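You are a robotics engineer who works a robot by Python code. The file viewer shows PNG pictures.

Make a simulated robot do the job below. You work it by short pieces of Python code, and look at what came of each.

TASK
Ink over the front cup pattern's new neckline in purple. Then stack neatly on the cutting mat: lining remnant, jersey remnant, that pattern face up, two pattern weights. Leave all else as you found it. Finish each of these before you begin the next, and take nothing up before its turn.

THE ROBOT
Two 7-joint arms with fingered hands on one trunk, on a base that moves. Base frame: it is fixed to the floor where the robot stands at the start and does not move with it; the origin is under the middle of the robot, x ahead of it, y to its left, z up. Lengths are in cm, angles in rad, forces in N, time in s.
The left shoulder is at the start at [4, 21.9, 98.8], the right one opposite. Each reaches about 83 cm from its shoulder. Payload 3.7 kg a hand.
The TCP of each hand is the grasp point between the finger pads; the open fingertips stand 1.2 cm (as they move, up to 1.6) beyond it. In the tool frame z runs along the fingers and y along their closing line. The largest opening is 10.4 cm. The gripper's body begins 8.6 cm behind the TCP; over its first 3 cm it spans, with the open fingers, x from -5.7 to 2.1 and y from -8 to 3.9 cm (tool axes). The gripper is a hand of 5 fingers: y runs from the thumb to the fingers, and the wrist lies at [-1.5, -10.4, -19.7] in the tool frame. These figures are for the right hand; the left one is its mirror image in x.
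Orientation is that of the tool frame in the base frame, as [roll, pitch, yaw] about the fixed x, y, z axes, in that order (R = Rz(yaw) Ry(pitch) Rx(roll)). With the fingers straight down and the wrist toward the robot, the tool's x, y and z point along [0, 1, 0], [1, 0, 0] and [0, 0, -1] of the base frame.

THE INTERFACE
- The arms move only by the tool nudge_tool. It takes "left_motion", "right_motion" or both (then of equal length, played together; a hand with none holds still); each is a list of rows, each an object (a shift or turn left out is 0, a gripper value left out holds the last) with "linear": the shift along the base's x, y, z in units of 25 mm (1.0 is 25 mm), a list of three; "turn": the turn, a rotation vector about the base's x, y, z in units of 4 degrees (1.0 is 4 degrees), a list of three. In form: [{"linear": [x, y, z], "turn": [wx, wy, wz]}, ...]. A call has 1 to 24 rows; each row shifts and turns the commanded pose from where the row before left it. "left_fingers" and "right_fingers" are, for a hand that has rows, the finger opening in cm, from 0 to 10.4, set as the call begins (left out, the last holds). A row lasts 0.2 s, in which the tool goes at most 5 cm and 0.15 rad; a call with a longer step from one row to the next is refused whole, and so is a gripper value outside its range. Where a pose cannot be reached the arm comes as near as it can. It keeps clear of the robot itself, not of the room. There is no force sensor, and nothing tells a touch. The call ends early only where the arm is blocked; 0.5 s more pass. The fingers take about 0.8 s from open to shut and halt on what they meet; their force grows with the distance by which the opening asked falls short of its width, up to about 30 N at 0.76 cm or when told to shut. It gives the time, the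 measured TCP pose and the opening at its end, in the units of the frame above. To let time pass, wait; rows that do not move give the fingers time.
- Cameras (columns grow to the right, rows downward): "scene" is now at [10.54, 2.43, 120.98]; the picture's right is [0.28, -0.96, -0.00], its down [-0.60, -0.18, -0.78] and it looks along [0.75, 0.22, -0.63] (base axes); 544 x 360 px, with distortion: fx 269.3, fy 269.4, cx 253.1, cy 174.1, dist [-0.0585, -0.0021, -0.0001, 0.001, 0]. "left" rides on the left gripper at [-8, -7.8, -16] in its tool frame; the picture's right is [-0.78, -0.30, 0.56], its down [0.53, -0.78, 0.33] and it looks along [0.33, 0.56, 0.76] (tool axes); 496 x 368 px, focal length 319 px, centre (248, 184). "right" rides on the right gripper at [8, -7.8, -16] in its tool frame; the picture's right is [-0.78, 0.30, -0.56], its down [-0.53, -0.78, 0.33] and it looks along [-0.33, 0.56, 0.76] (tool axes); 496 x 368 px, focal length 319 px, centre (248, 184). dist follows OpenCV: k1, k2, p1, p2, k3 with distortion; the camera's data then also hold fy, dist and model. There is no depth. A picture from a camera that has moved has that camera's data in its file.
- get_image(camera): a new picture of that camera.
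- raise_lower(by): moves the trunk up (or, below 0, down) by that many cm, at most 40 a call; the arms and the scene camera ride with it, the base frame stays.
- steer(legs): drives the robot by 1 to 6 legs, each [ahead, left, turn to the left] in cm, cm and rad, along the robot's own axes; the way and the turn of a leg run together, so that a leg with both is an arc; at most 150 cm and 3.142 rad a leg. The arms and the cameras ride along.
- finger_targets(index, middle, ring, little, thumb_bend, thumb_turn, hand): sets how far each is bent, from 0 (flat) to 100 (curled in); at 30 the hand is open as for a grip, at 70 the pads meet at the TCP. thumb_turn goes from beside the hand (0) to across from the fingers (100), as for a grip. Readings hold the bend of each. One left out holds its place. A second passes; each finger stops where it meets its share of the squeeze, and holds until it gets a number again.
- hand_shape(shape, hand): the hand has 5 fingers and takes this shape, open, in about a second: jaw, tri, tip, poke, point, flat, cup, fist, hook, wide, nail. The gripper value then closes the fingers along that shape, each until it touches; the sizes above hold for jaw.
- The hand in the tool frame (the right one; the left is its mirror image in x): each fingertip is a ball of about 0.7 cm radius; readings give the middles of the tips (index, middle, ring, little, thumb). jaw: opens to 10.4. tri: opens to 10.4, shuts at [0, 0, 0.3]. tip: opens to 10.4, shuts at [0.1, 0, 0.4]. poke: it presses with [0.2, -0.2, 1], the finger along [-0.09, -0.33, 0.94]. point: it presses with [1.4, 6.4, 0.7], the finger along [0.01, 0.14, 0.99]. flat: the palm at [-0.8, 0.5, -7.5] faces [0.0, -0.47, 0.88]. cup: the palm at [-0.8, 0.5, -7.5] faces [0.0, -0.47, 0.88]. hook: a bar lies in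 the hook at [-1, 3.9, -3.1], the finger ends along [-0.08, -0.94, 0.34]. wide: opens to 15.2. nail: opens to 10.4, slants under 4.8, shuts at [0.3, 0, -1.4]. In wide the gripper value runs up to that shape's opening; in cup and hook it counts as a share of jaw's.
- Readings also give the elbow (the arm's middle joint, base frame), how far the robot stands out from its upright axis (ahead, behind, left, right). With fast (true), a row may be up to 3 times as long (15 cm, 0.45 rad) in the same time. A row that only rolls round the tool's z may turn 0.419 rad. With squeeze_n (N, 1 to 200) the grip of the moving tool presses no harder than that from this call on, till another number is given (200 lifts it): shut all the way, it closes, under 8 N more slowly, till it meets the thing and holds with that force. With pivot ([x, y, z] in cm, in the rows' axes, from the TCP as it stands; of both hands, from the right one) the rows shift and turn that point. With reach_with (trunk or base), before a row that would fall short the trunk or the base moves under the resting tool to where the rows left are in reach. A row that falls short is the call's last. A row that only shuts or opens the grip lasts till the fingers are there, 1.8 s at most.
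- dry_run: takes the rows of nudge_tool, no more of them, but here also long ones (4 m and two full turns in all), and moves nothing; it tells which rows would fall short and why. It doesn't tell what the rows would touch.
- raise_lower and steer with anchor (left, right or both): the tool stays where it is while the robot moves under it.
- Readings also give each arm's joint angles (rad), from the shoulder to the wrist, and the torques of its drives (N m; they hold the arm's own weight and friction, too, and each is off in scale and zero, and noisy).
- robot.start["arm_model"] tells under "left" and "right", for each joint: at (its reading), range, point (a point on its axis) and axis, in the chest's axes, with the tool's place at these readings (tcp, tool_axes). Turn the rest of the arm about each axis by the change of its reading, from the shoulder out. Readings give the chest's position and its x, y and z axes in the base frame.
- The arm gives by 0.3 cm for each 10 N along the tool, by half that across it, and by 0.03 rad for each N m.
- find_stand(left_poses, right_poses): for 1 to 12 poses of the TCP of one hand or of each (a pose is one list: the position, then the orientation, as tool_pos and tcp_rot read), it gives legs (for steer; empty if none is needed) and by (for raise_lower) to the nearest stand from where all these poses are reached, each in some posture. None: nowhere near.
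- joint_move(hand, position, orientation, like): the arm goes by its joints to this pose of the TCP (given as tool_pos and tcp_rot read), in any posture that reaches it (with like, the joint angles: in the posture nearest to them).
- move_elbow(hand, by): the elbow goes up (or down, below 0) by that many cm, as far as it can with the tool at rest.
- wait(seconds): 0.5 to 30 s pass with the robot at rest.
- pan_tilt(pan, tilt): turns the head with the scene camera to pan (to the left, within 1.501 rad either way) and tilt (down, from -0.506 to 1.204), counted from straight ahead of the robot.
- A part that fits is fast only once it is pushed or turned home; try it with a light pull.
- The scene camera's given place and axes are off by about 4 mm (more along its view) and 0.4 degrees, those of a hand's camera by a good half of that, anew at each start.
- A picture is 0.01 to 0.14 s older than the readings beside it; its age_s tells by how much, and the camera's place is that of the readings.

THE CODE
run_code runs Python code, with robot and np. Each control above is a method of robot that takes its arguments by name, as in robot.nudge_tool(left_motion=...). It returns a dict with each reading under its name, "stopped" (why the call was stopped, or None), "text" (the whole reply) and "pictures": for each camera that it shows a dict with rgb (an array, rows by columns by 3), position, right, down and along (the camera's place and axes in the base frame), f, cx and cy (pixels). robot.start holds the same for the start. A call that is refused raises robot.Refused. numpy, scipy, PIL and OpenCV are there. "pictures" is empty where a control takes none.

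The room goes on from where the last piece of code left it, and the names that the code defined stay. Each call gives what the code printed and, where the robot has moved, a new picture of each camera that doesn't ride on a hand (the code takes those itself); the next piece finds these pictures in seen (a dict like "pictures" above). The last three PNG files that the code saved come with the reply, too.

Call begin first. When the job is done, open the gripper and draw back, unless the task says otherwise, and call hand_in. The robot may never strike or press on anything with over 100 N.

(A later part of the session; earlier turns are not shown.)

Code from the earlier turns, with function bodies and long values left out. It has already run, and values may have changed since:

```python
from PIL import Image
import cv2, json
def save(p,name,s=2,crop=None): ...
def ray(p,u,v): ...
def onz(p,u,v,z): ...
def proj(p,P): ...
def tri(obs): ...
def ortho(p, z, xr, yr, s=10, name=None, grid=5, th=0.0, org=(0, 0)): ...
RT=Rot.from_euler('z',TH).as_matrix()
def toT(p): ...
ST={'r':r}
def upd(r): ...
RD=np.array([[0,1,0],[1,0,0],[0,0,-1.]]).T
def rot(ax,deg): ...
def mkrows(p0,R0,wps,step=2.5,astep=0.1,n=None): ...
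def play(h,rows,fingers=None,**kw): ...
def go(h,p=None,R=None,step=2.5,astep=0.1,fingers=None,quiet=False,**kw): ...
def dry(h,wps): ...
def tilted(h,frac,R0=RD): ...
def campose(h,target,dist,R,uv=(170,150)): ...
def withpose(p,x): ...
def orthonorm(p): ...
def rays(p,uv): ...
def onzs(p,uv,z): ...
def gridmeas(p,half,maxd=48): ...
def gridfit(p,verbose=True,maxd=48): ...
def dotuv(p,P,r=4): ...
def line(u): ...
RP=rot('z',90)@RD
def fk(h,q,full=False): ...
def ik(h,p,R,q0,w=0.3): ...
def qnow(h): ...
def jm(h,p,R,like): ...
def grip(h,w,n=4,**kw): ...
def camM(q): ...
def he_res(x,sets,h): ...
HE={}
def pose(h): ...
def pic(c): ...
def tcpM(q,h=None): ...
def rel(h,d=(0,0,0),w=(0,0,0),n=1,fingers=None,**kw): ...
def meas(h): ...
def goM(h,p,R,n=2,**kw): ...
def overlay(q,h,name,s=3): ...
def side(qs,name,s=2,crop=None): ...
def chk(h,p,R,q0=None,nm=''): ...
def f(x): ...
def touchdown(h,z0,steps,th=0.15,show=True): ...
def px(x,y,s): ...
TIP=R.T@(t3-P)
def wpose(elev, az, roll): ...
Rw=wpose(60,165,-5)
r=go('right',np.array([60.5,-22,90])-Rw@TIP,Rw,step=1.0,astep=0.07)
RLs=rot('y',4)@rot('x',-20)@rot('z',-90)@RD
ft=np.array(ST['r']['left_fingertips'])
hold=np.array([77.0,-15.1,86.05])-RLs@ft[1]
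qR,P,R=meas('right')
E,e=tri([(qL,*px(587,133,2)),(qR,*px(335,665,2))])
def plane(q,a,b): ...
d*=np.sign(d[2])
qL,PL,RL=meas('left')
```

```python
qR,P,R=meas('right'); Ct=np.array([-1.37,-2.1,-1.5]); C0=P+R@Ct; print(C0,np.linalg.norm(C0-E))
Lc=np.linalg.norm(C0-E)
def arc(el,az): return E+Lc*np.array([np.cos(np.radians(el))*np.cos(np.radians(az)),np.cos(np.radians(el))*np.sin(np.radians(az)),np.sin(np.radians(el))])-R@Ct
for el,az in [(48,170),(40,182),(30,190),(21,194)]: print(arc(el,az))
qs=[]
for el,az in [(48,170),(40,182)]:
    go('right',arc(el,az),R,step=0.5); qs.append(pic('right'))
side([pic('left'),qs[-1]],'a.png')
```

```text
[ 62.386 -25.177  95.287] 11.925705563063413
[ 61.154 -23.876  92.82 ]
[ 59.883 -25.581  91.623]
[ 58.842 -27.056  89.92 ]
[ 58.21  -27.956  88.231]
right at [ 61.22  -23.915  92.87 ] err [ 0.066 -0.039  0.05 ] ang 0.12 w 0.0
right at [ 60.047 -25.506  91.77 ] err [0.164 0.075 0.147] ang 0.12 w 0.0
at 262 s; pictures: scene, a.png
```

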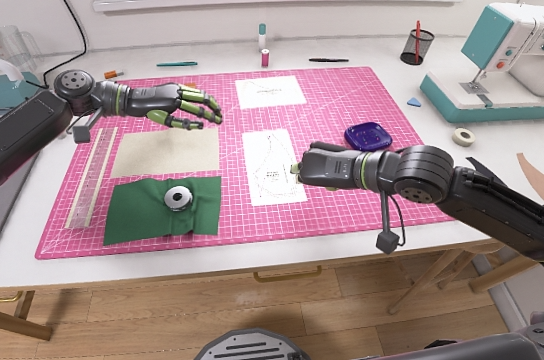

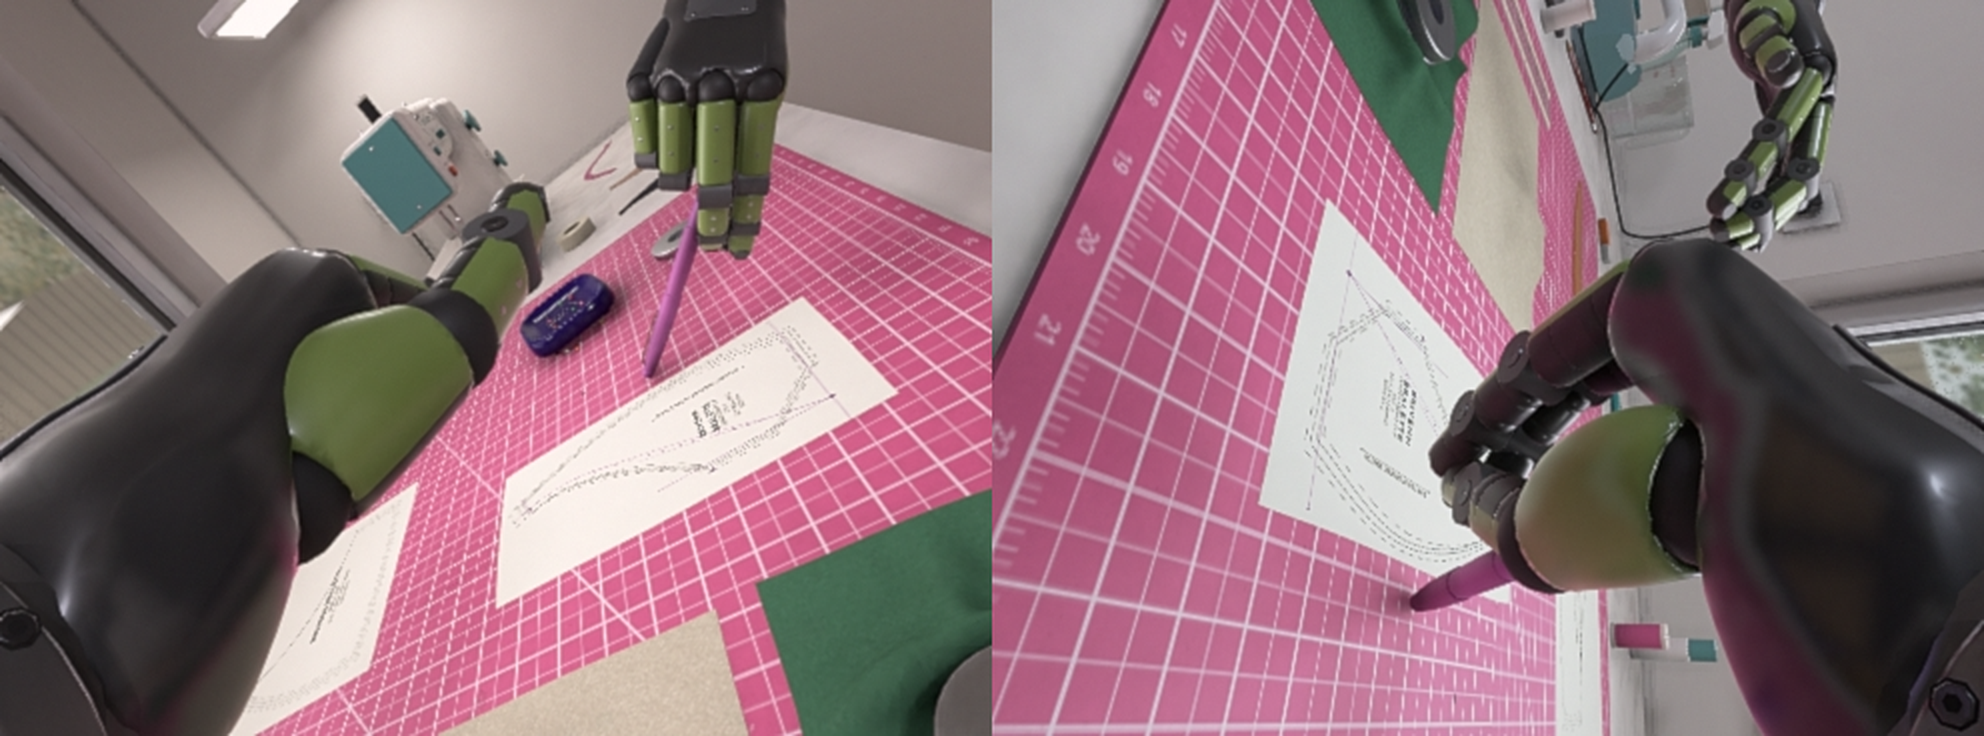

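```python
for el,az in [(30,194),(21,203)]:
    go('right',arc(el,az),R,step=0.5)
print(ST['r']['right_joint angles'],RT.T@np.array(ST['r']['right_elbow']))
side([pic('left'),pic('right')],'a.png')
```

```text
right at [ 58.801 -27.827  89.71 ] err [-0.191 -0.066 -0.21 ] ang 0.57 w 0.0
right at [ 58.851 -29.689  88.32 ] err [ 0.086 -0.076  0.089] ang 0.58 w 0.0
[0.332, 1.314, -0.681, 2.314, 1.018, -0.503, -0.525] [ 26.408 -62.334 106.32 ]
at 265 s; pictures: scene, a.png
```

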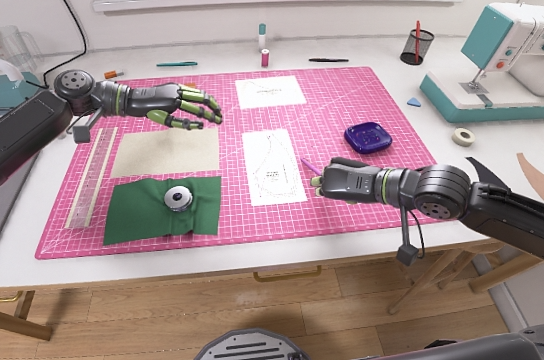

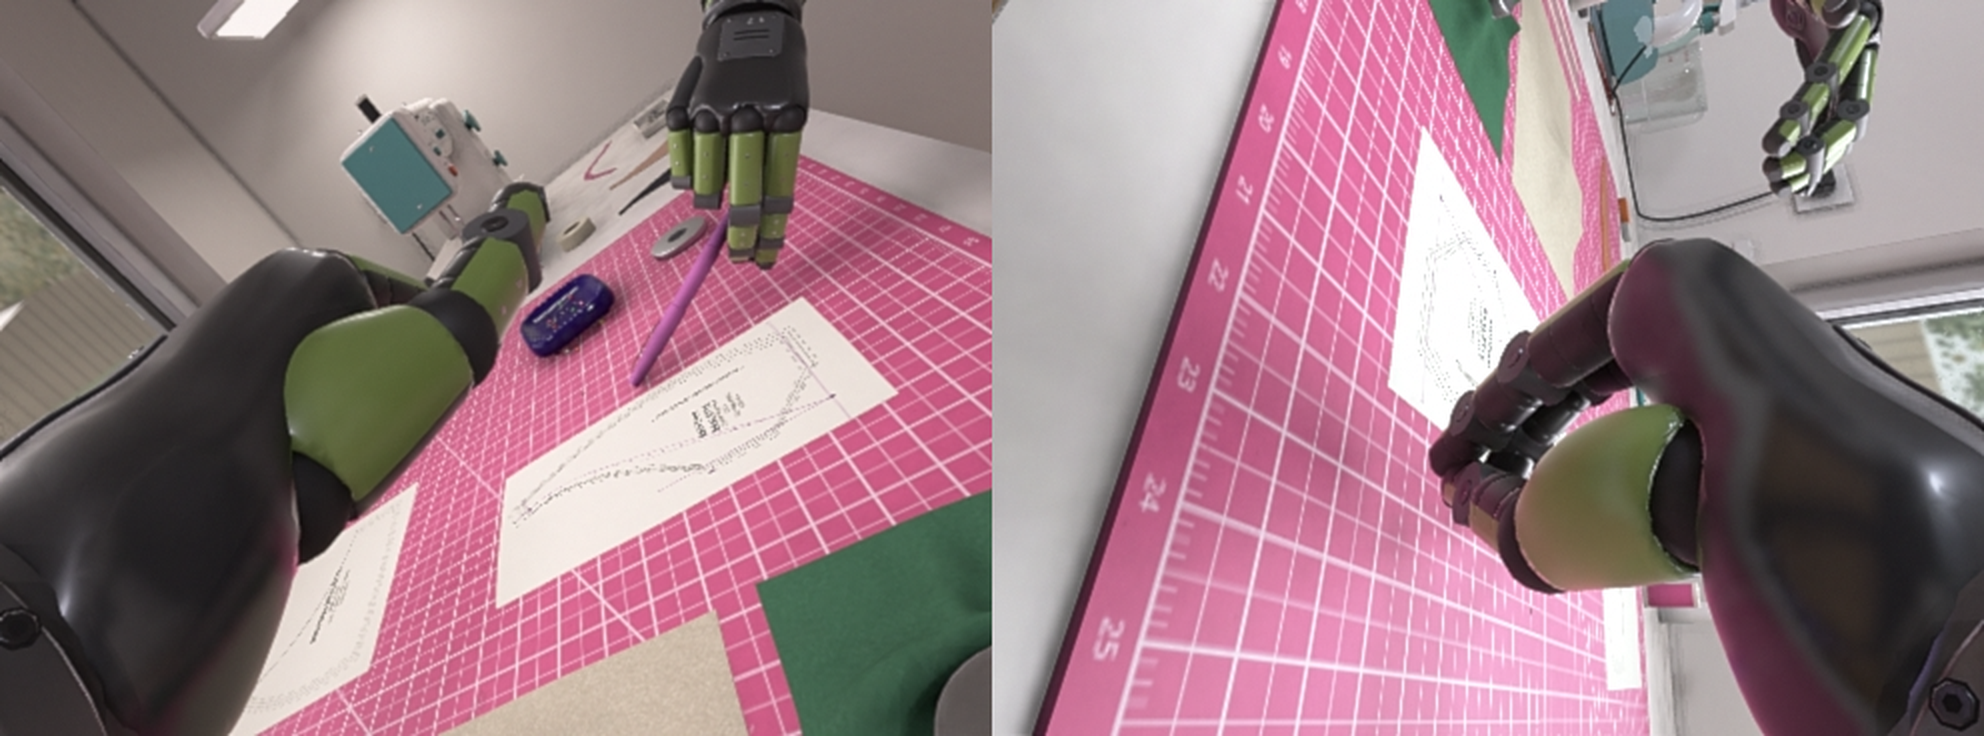

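```python
go('right',(58.8,-31,87.1),R,step=0.4)
qs=[]
for w in (1.2,2.5,4):
    grip('right',w,n=5); qs.append(pic('left'))
side(qs,'a.png',3,(280,60,460,230)); save(pic('right'),'b.png',2)
```

```text
right at [ 58.85  -30.951  86.98 ] err [ 0.05   0.049 -0.12 ] ang 0.37 w 0.0
at 271 s; pictures: scene, a.png, b.png
```

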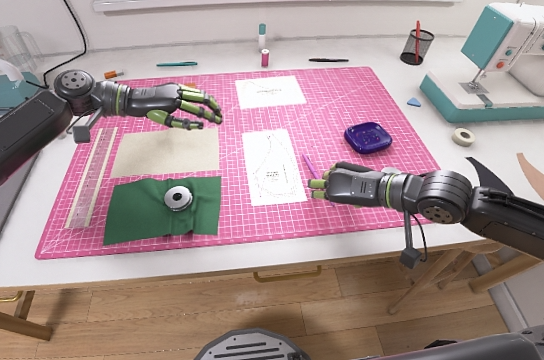

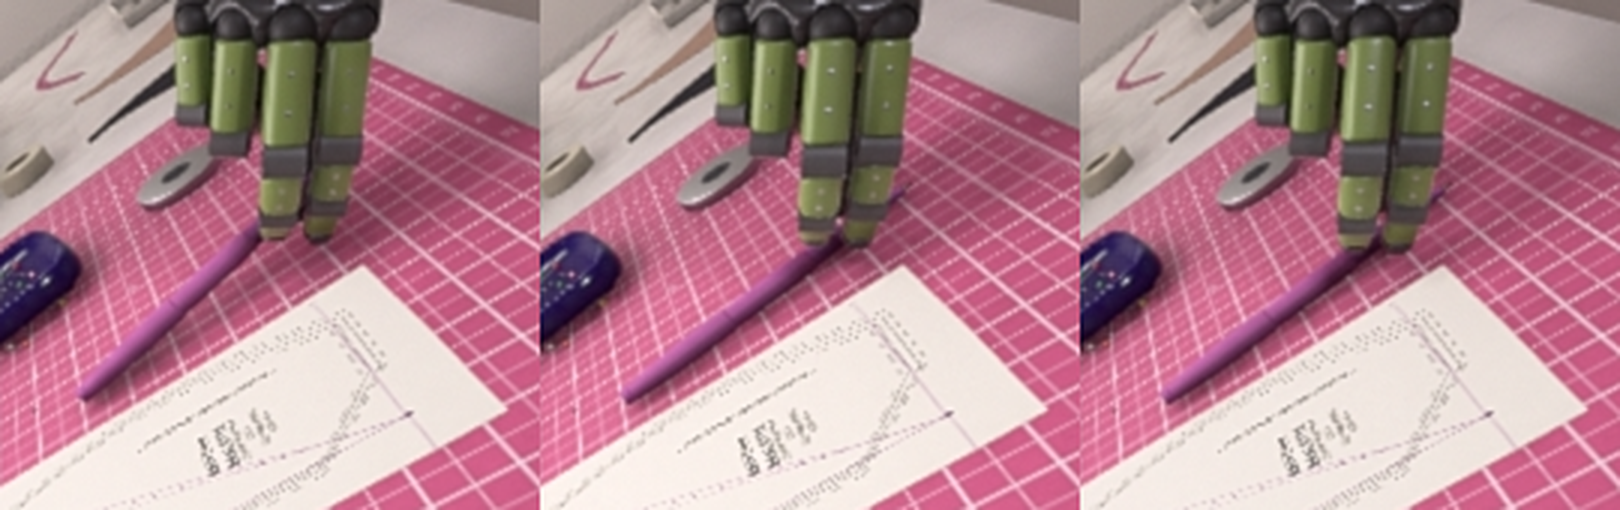

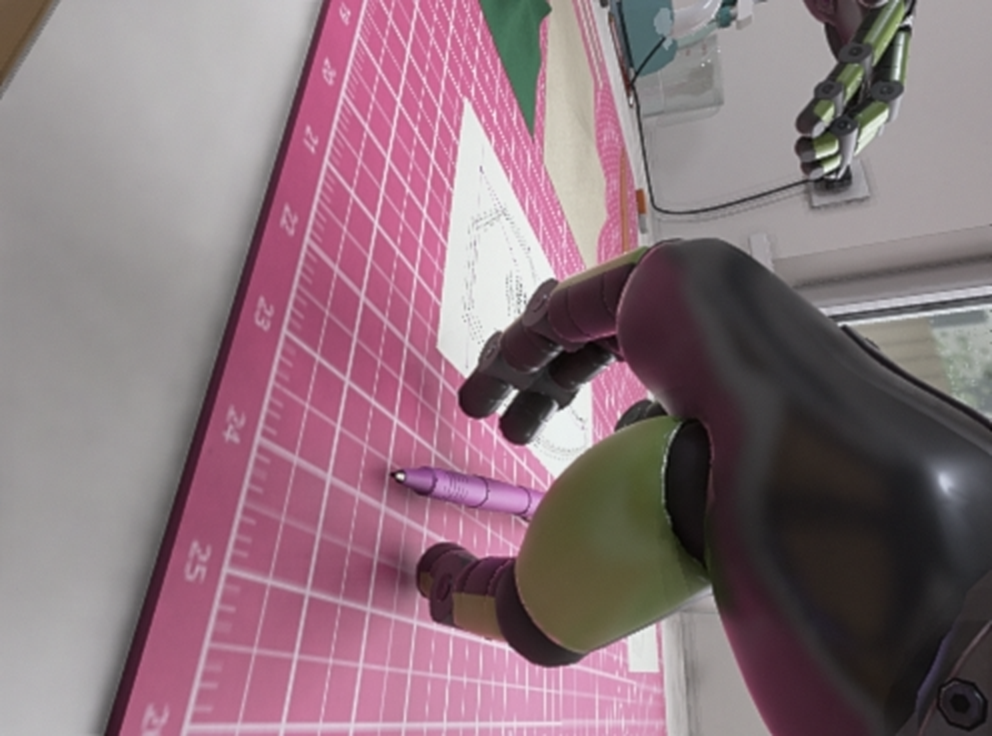

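```python
rel('right',(0,0,6),n=4)
go('right',(66,-33,95),RP)
qR,P,R=meas('right'); ortho(qR,85.85,(51,75),(-40,-22),35,'a.png',grid=1)
upd(robot.hand_shape(shape='hook',hand='left'))
for w in (10.4,7,4,2,1,0):
    r=grip('left',w,n=7); print(w,r['left_grip_width'],r['left_fingertips'],r['left_bend'])
r=upd(robot.hand_shape(shape='fist',hand='left')); r=upd(robot.wait(seconds=1)); print(r['left_fingertips'],r['left_bend'])
save(pic('left'),'b.png',2)
```

```text
right at [ 65.972 -33.066  94.78 ] err [-0.028 -0.066 -0.22 ] ang 0.27 w 4.0
10.4 4.0 [[-0.78, 3.3, -1.63], [1.02, 3.58, -1.03], [2.81, 3.09, -1.5], [4.67, 2.1, -3.01], [-4.89, 4.78, -4.2]] [59.0, 53.0, 58.0, 68.0, 78.0, 14.0]
7 2.69 [[-0.84, 1.7, -2.73], [0.97, 1.84, -2.14], [2.73, 1.39, -2.64], [4.47, 0.87, -3.86], [-4.98, 4.82, -4.17]] [76.0, 74.0, 75.0, 77.0, 73.0, 13.0]
4 1.53 [[-0.71, 0.87, -3.8], [0.97, 0.99, -3.36], [2.7, 0.62, -3.81], [4.42, 0.2, -5.04], [-5.02, 5.0, -4.24]] [84.0, 82.0, 82.0, 85.0, 75.0, 13.0]
2 0.78 [[-0.73, 0.43, -4.55], [1.01, 0.48, -4.18], [2.72, 0.1, -4.75], [4.35, -0.11, -5.82], [-5.02, 5.0, -4.24]] [90.0, 89.0, 89.0, 90.0, 77.0, 13.0]
1 0.39 [[-0.67, 0.2, -4.98], [0.98, 0.19, -4.73], [2.75, -0.1, -5.22], [4.38, -0.25, -5.98], [-4.84, 4.85, -4.17]] [94.0, 92.0, 92.0, 94.0, 77.0, 13.0]
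0 0.01 [[-0.84, 0.19, -6.05], [1.03, 0.2, -5.75], [2.73, -0.03, -6.11], [4.35, -0.35, -6.36], [-3.91, 5.35, -4.31]] [100.0, 100.0, 99.0, 96.0, 81.0, 13.0]
[[-0.54, -0.59, -5.73], [1.01, -0.7, -5.74], [2.52, -0.97, -6.26], [3.73, -0.96, -6.74], [-1.99, 1.78, -1.91]] [100.0, 100.0, 100.0, 100.0, 85.0, 85.0]
at 290 s; pictures: scene, a.png, b.png
```

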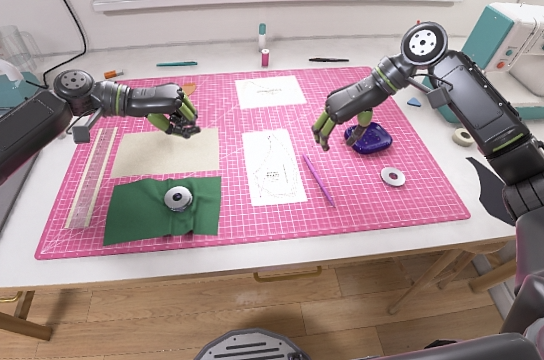

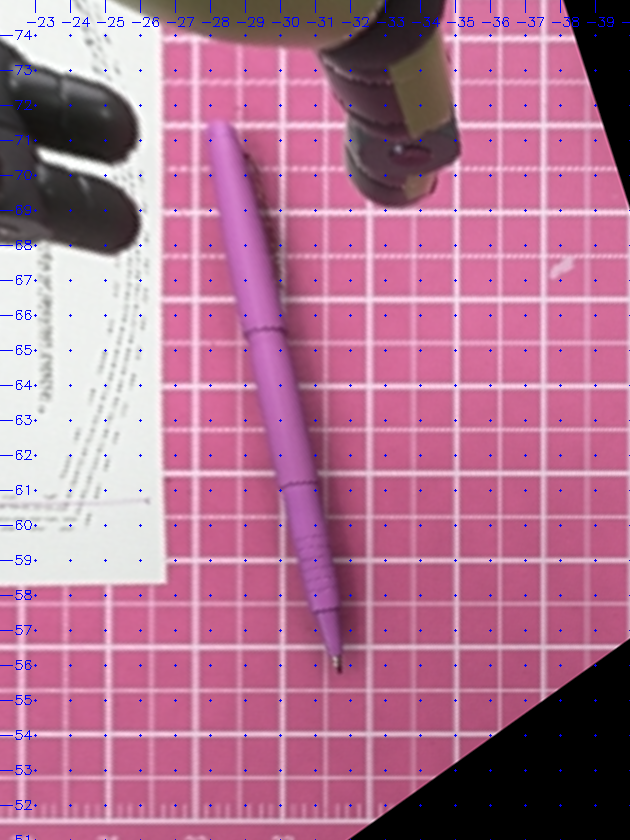

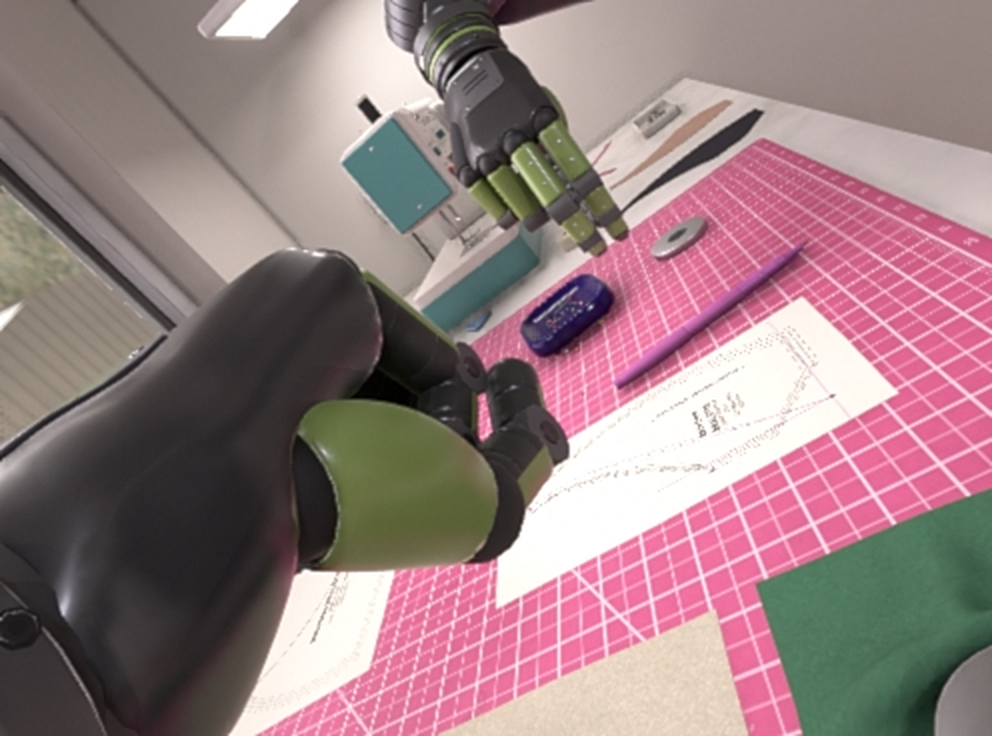

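```python
go('left',(66,-8,96),RD)
Rv=rot('x',40)@RP
PL,RL=pose('left'); tgt=PL+RL@[-1,1.5,-5.5]
camp=tgt+[0,-24,0.5]; pv=camp-Rv@HE['right'][0]; print(pv)
r=go('right',pv,Rv); print(r['right_joint angles'],RT.T@np.array(r['right_elbow']))
def sideview(q,h,x,s=45,yr=(-7,8),zr=(-12,2)):
    P,R=pose(h); ys=np.arange(yr[0],yr[1],1/s); zs=np.arange(zr[0],zr[1],1/s); Z,Y=np.meshgrid(zs,ys,indexing='ij')
    W=P+np.stack([np.full_like(Y,x),Y,Z],-1)@R.T; uv=proj(q,W).astype(np.float32)
    im=cv2.remap(q['rgb'],uv[...,0],uv[...,1],cv2.INTER_CUBIC); im=(255*(im/255.)**0.6).astype(np.uint8)
    for y in range(yr[0],yr[1]):
        cv2.putText(im,str(y),(int((y-yr[0])*s)-4,12),0,0.4,(255,255,0),1)
        for z in range(zr[0],zr[1]): cv2.circle(im,(int((y-yr[0])*s),int((z-zr[0])*s)),1,(255,255,0),-1)
    for z in range(zr[0],zr[1]): cv2.putText(im,str(z),(2,int((z-zr[0])*s)+4),0,0.4,(255,255,0),1)
    return im
ims=[sideview(pic('right'),'left',-1.2,38)]
upd(robot.hand_shape(shape='hook',hand='left')); grip('left',10.4,n=7); ims.append(sideview(pic('right'),'left',-1.2,38))
grip('left',0,n=7); ims.append(sideview(pic('right'),'left',-1.2,38))
upd(robot.hand_shape(shape='jaw',hand='left')); grip('left',10.4,n=7); ims.append(sideview(pic('right'),'left',-1.2,38))
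for i in range(2): r=upd(robot.finger_targets(hand='left',index=100,middle=100,ring=100,little=100))
ims.append(sideview(pic('right'),'left',-1.2,38)); print(r['left_fingertips'],r['left_bend'])
upd(robot.hand_shape(shape='tri',hand='left')); grip('left',1.0,n=7); ims.append(sideview(pic('right'),'left',-1.2,38))
Image.fromarray(np.vstack([np.hstack(ims[:3]),np.hstack(ims[3:])])).save('a.png')
```

```text
left at [66.023 -7.785 95.96 ] err [ 0.023  0.215 -0.04 ] ang 0.35 w 0.0
[ 75.247 -16.559  94.789]
right at [ 75.371 -16.502  94.86 ] err [0.124 0.057 0.071] ang 0.3 w 4.0
[0.995, 0.382, -0.607, 0.969, 2.014, -1.393, -1.337] [ 47.589 -42.868  99.62 ]
[[-0.4, -1.4, -1.37], [0.86, -1.68, -4.48], [2.28, -2.27, -4.26], [3.33, -1.94, -3.28], [-0.01, -5.87, 0.15]] [80.0, 93.0, 90.0, 84.0, 33.0, 98.0]
at 312 s; pictures: scene, a.png
```

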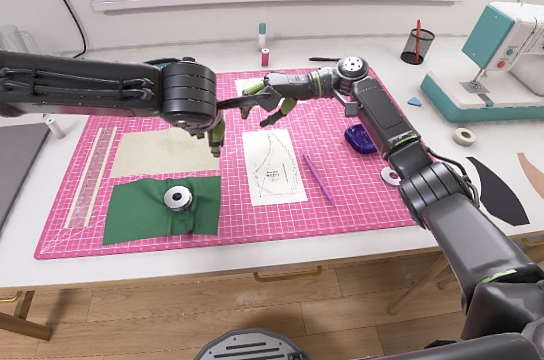

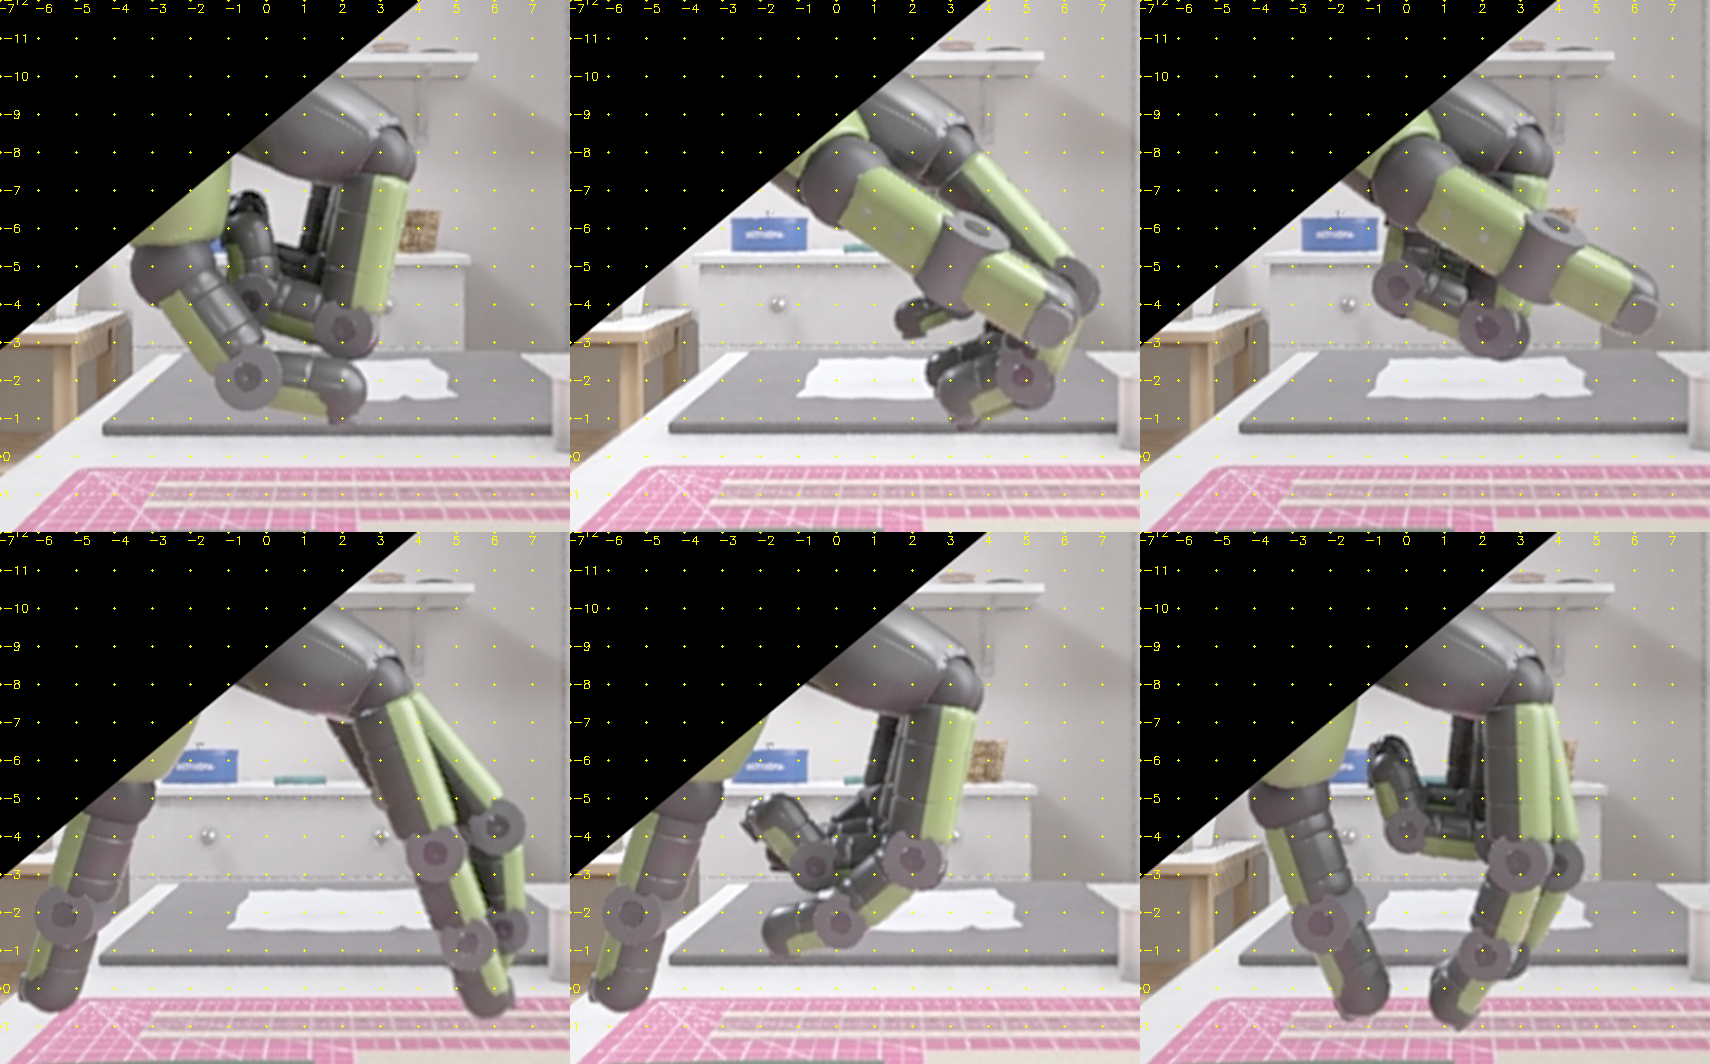

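```python
go('right',pv+[-2,0,2.5],Rv)
upd(robot.hand_shape(shape='hook',hand='left')); grip('left',0,n=9)
for i in range(5): r=upd(robot.finger_targets(hand='left',thumb_turn=100,thumb_bend=30))
print(r['left_fingertips'],r['left_bend'])
q=pic('right'); PL,RL=pose('left'); print(RL.T@(q['position']-PL))
ims=[sideview(q,'left',x,70,(-4,6),(-11,-1)) for x in (-1.0,4.0)]
Image.fromarray(np.hstack(ims)).save('a.png')
```

```text
right at [ 73.319 -16.735  97.36 ] err [ 0.072 -0.176  0.071] ang 0.42 w 4.0
[[-0.75, -0.28, -6.74], [0.97, -0.12, -6.43], [2.74, -0.28, -6.66], [4.4, -0.15, -6.68], [-0.03, -5.95, 0.12]] [100.0, 100.0, 100.0, 100.0, 34.0, 100.0]
[-25.161  -0.573  -8.421]
at 323 s; pictures: scene, a.png
```

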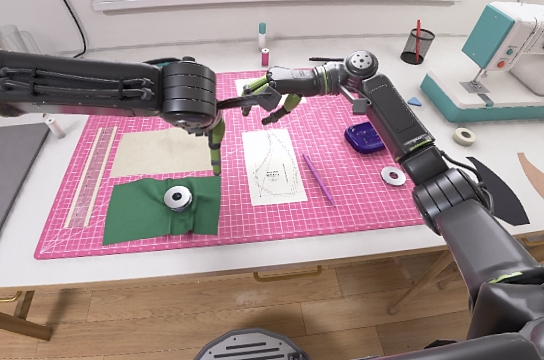

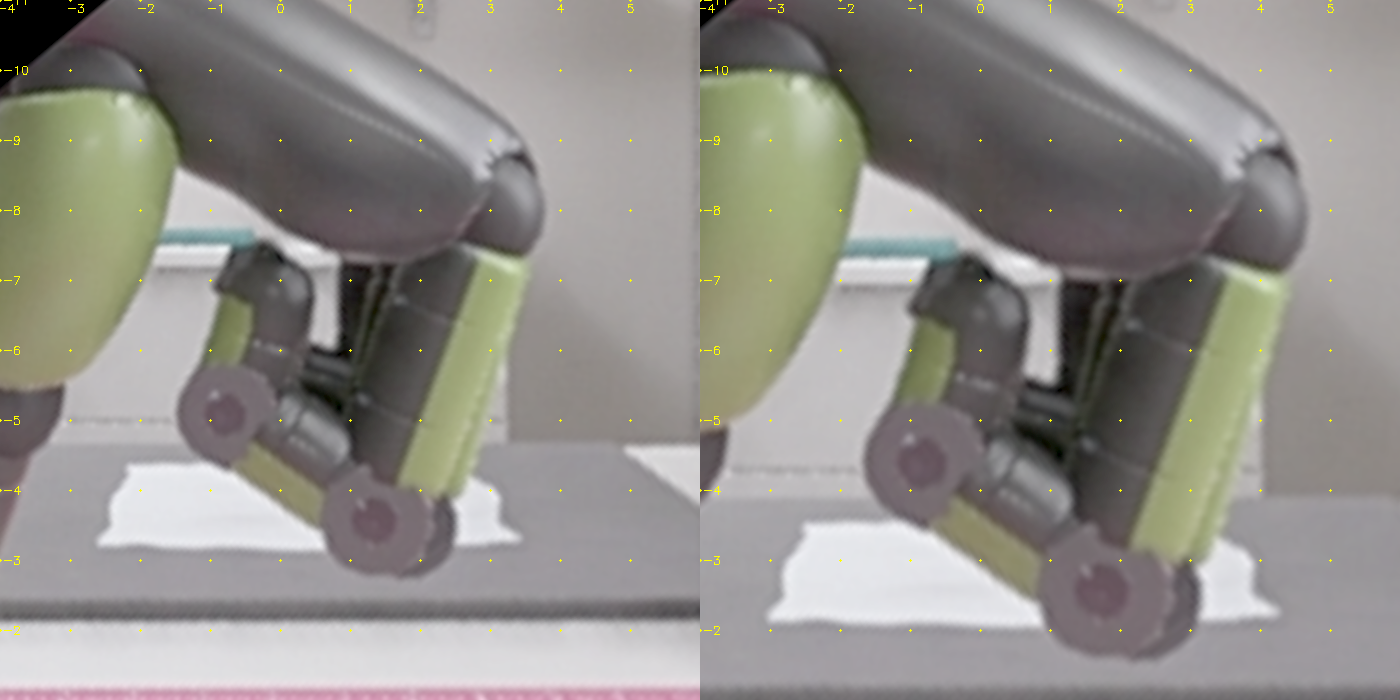

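```python
go('right',(68,-40,100),RP); go('right',(60,-56,101),rot('z',45)@RD)
upd(robot.hand_shape(shape='nail',hand='right')); grip('right',2.3,n=5,squeeze_n=200)
upd(robot.hand_shape(shape='nail',hand='left')); grip('left',2.3,n=5,squeeze_n=200)
def nailpick(h,pt,yaw,sq=6,z_end=84.53):
    Rl=rot('z',yaw)@RD; tg=np.array([pt[0],pt[1],0.])+(0.3 if h=='left' else -0.3)*Rl[:,0]
    go(h,tg+[0,0,90],Rl,quiet=True)
    goM(h,tg+[0,0,87.5],Rl,step=1.5)
    goM(h,tg+[0,0,85.2],Rl,step=0.8)
    q,P,R=touchdown(h,85.2,(0.35,0.25,0.15))
    if P[2]>z_end+0.04: rel(h,(0,0,-0.08))
    q1=pic(h)
    r=grip(h,0,n=6,squeeze_n=sq); print(r[h+'_grip_width'])
    r=rel(h,(0,0,0.8),n=2); grip(h,0,n=2,squeeze_n=10); r=rel(h,(0,0,1.2),n=2); print(r[h+'_grip_width'])
    side([q1,pic(h)],'a.png')
nailpick('left',(64.6,-29.72),-77.6)
```

```text
right at [ 67.672 -39.783  99.96 ] err [-0.328  0.217 -0.04 ] ang 0.15 w 4.0
right at [ 60.041 -56.018 100.78 ] err [ 0.041 -0.018 -0.22 ] ang 0.47 w 4.0
M [ 64.893 -29.644  87.608] err [-0.     0.011  0.108] rot [-0.107 -0.136  0.219]
M [ 64.955 -29.581  85.216] err [0.062 0.074 0.016] rot [-0.125 -0.119  0.227]
84.85 [ 64.949 -29.683  84.973] [16.47, -1.62, 7.07, 0.66, 0.01, 0.73, -0.09]
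84.6 [ 64.996 -29.649  84.744] [16.76, -2.0, 7.36, 0.41, 0.02, 0.67, -0.06]
84.45 [ 65.021 -29.647  84.628] [16.72, -2.12, 6.79, 0.97, 0.01, 0.55, -0.06]
0.61
0.44
at 348 s; pictures: scene, a.png
```

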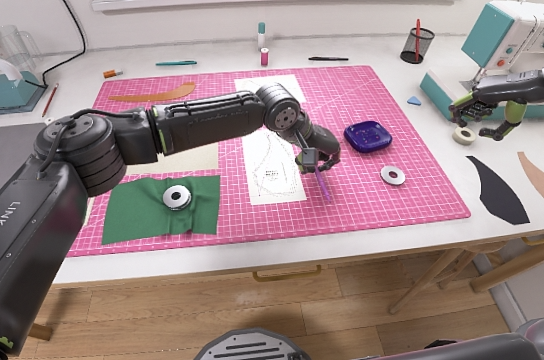

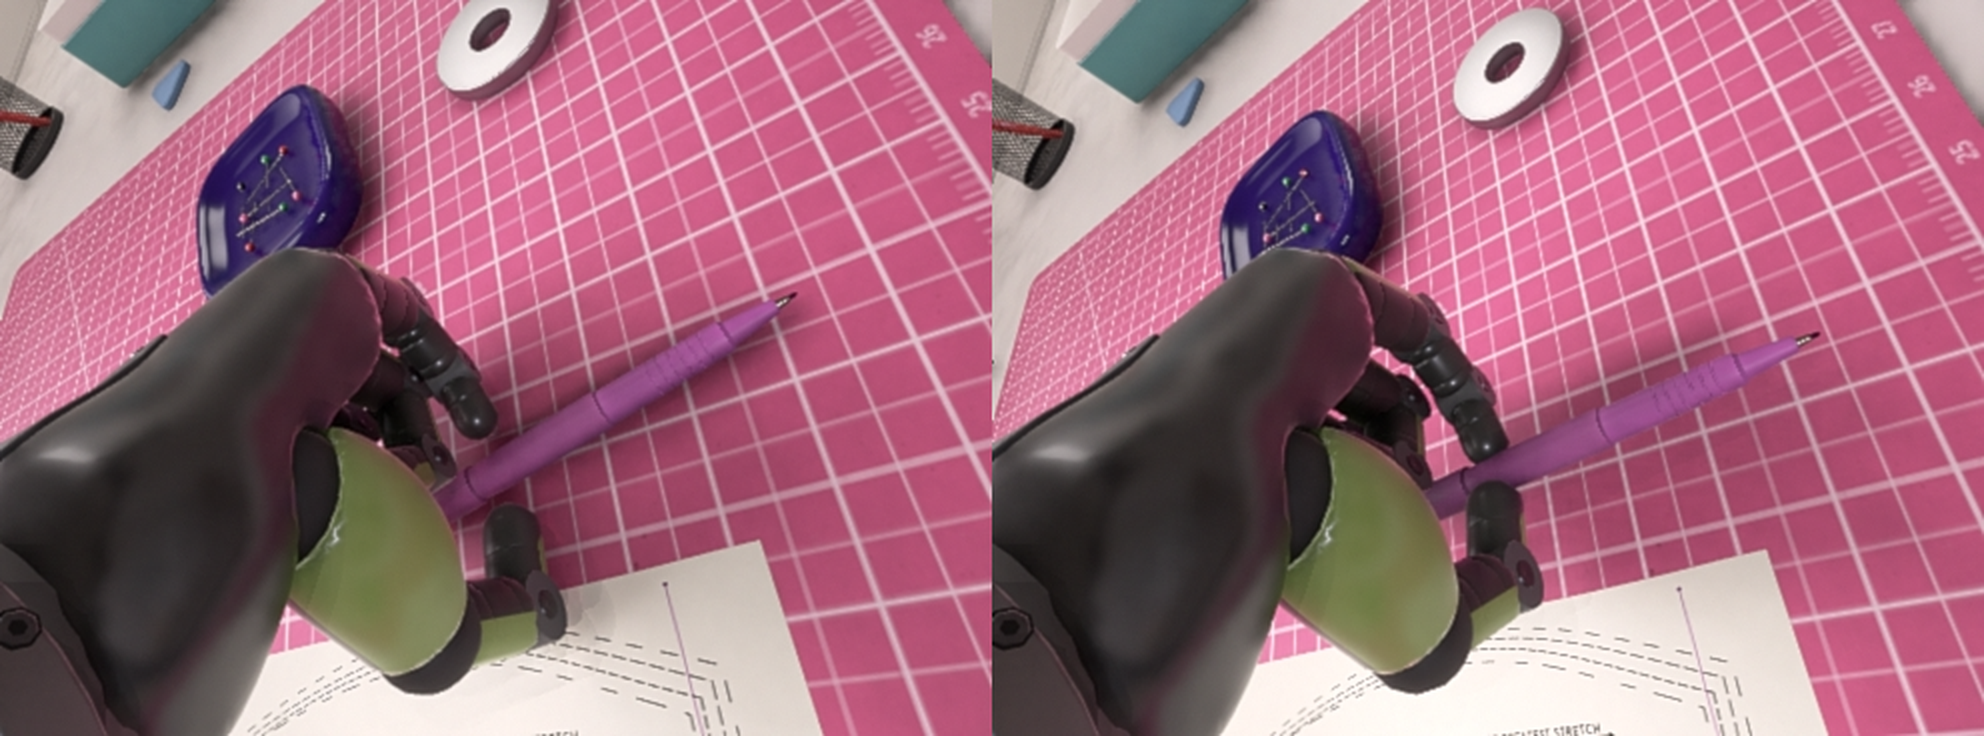

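```python
go('left',(61,-35,87.5),rot('z',-22)@RD,step=0.8)
goM('left',(61,-35,84.72),rot('z',-22)@RD,step=0.6)
grip('left',2.4,n=5); rel('left',(0,3,7),n=6)
q,P,R=meas('left'); ortho(q,85.85,(52,68),(-48,-24),40,'a.png',grid=1)
go('left',(64,-5,100),rot('z',-60)@RD)
```

```text
left at [ 60.97  -35.247  87.5  ] err [-0.03  -0.247 -0.   ] ang 0.29 w 0.46
M [ 61.058 -34.95   84.842] err [0.058 0.05  0.122] rot [-0.227 -0.235 -0.242]
left at [64.375 -4.882 99.76 ] err [ 0.375  0.118 -0.24 ] ang 0.14 w 2.52
at 359 s; pictures: scene, a.png
```

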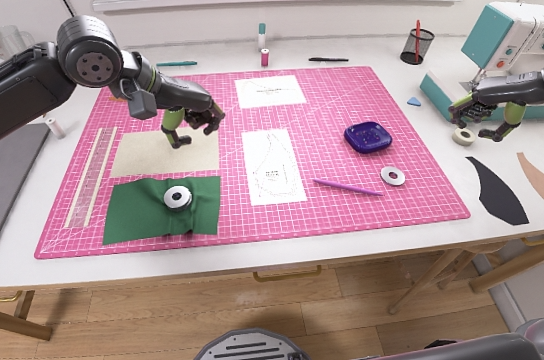

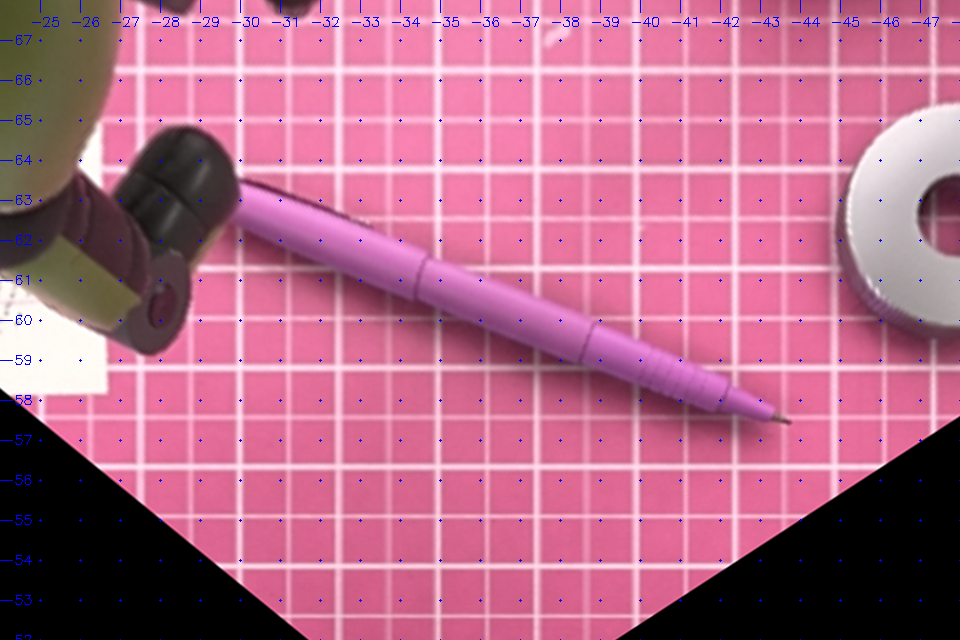

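```python
go('right',(60,-40,96),rot('z',-10)@RD)
nailpick('right',(59.71,-37.98),-21.4)
print(ST['r']['right_joint angles'],RT.T@np.array(ST['r']['right_elbow']))
```

```text
right at [ 60.025 -39.984  96.06 ] err [0.025 0.016 0.06 ] ang 0.1 w 2.25
M [ 59.664 -38.328  87.449] err [ 0.063 -0.068 -0.051] rot [-0.097 -0.192 -0.397]
M [ 59.57  -38.317  85.189] err [-0.031 -0.058 -0.011] rot [-0.117 -0.061  0.098]
84.85 [ 59.562 -38.309  84.839] [5.72, 9.91, 5.05, 2.1, -1.13, -0.1, 0.12]
84.6 [ 59.541 -38.31   84.632] [5.75, 9.98, 5.09, 2.07, -1.17, -0.08, 0.1]
84.45 [ 59.557 -38.301  84.574] [5.36, 8.51, 4.61, 2.34, -0.67, -0.13, 0.11]
0.8
0.55
[0.653, 1.124, -0.859, 2.309, 0.571, -1.567, 1.36] [ 32.311 -59.619 103.25 ]
at 372 s; pictures: scene, a.png
```

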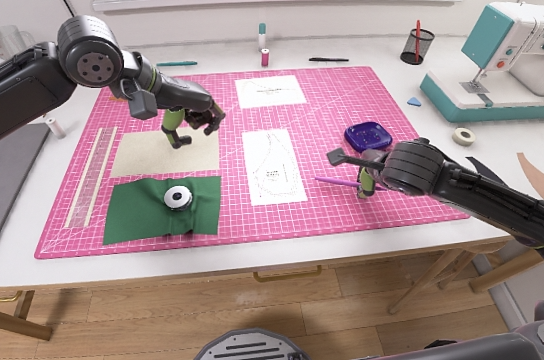

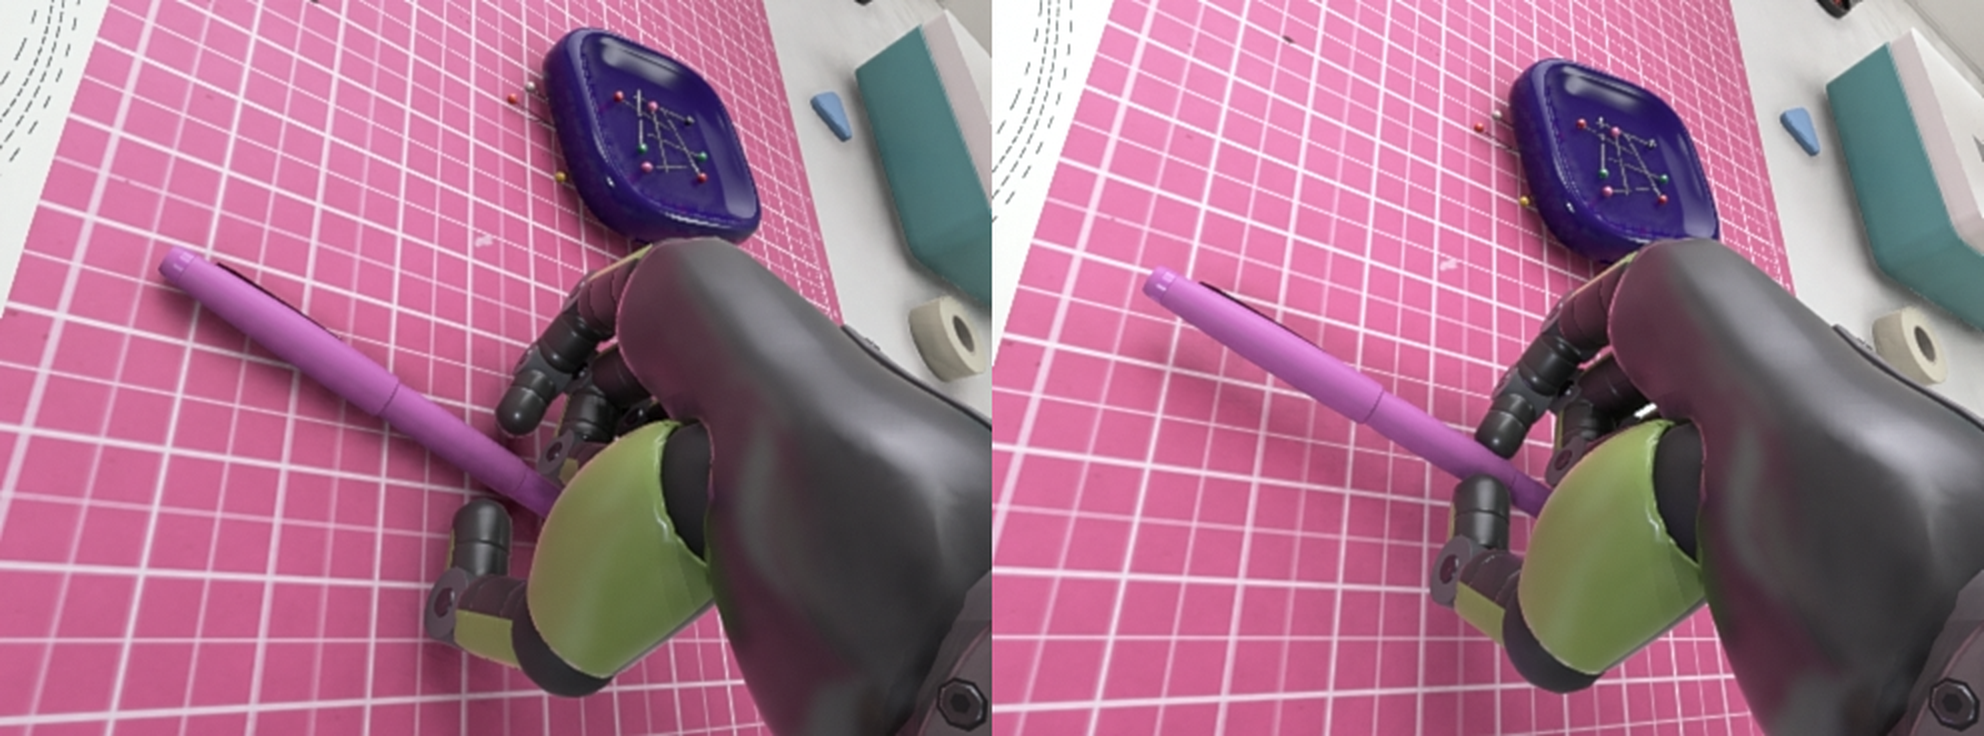

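```python
go('right',(62,-36,89),step=0.8)
go('right',(69,-33,92),RP,step=0.8,astep=0.08)
r=go('right',(69,-33,93.5),rot('x',25)@RP,step=0.8,astep=0.08); print(r['right_joint angles'])
upd(robot.hand_shape(shape='hook',hand='left')); r=grip('left',10.4,n=7,squeeze_n=200); print(r['left_fingertips'])
RLh=rot('x',-15)@rot('z',-90)@RD
go('left',(60,-22,100),RLh)
qL,PL,RL=meas('left'); qR,PR,RR=meas('right'); side([qL,qR],'a.png')
```

```text
right at [ 62.213 -36.046  88.97 ] err [ 0.213 -0.046 -0.03 ] ang 0.13 w 0.55
right at [ 68.964 -33.145  92.02 ] err [-0.036 -0.145  0.02 ] ang 0.28 w 0.54
right at [ 69.024 -32.912  93.5  ] err [ 0.024  0.088 -0.   ] ang 0.22 w 0.55
[0.929, 0.805, -0.656, 1.237, 2.072, -1.52, -1.304]
[[-0.78, 3.27, -1.63], [1.02, 3.71, -1.0], [2.73, 3.07, -1.49], [4.62, 2.13, -3.08], [-4.97, 4.78, -4.08]]
left at [ 60.118 -22.083 100.16 ] err [ 0.118 -0.083  0.16 ] ang 0.55 w 4.0
at 387 s; pictures: scene, a.png
```

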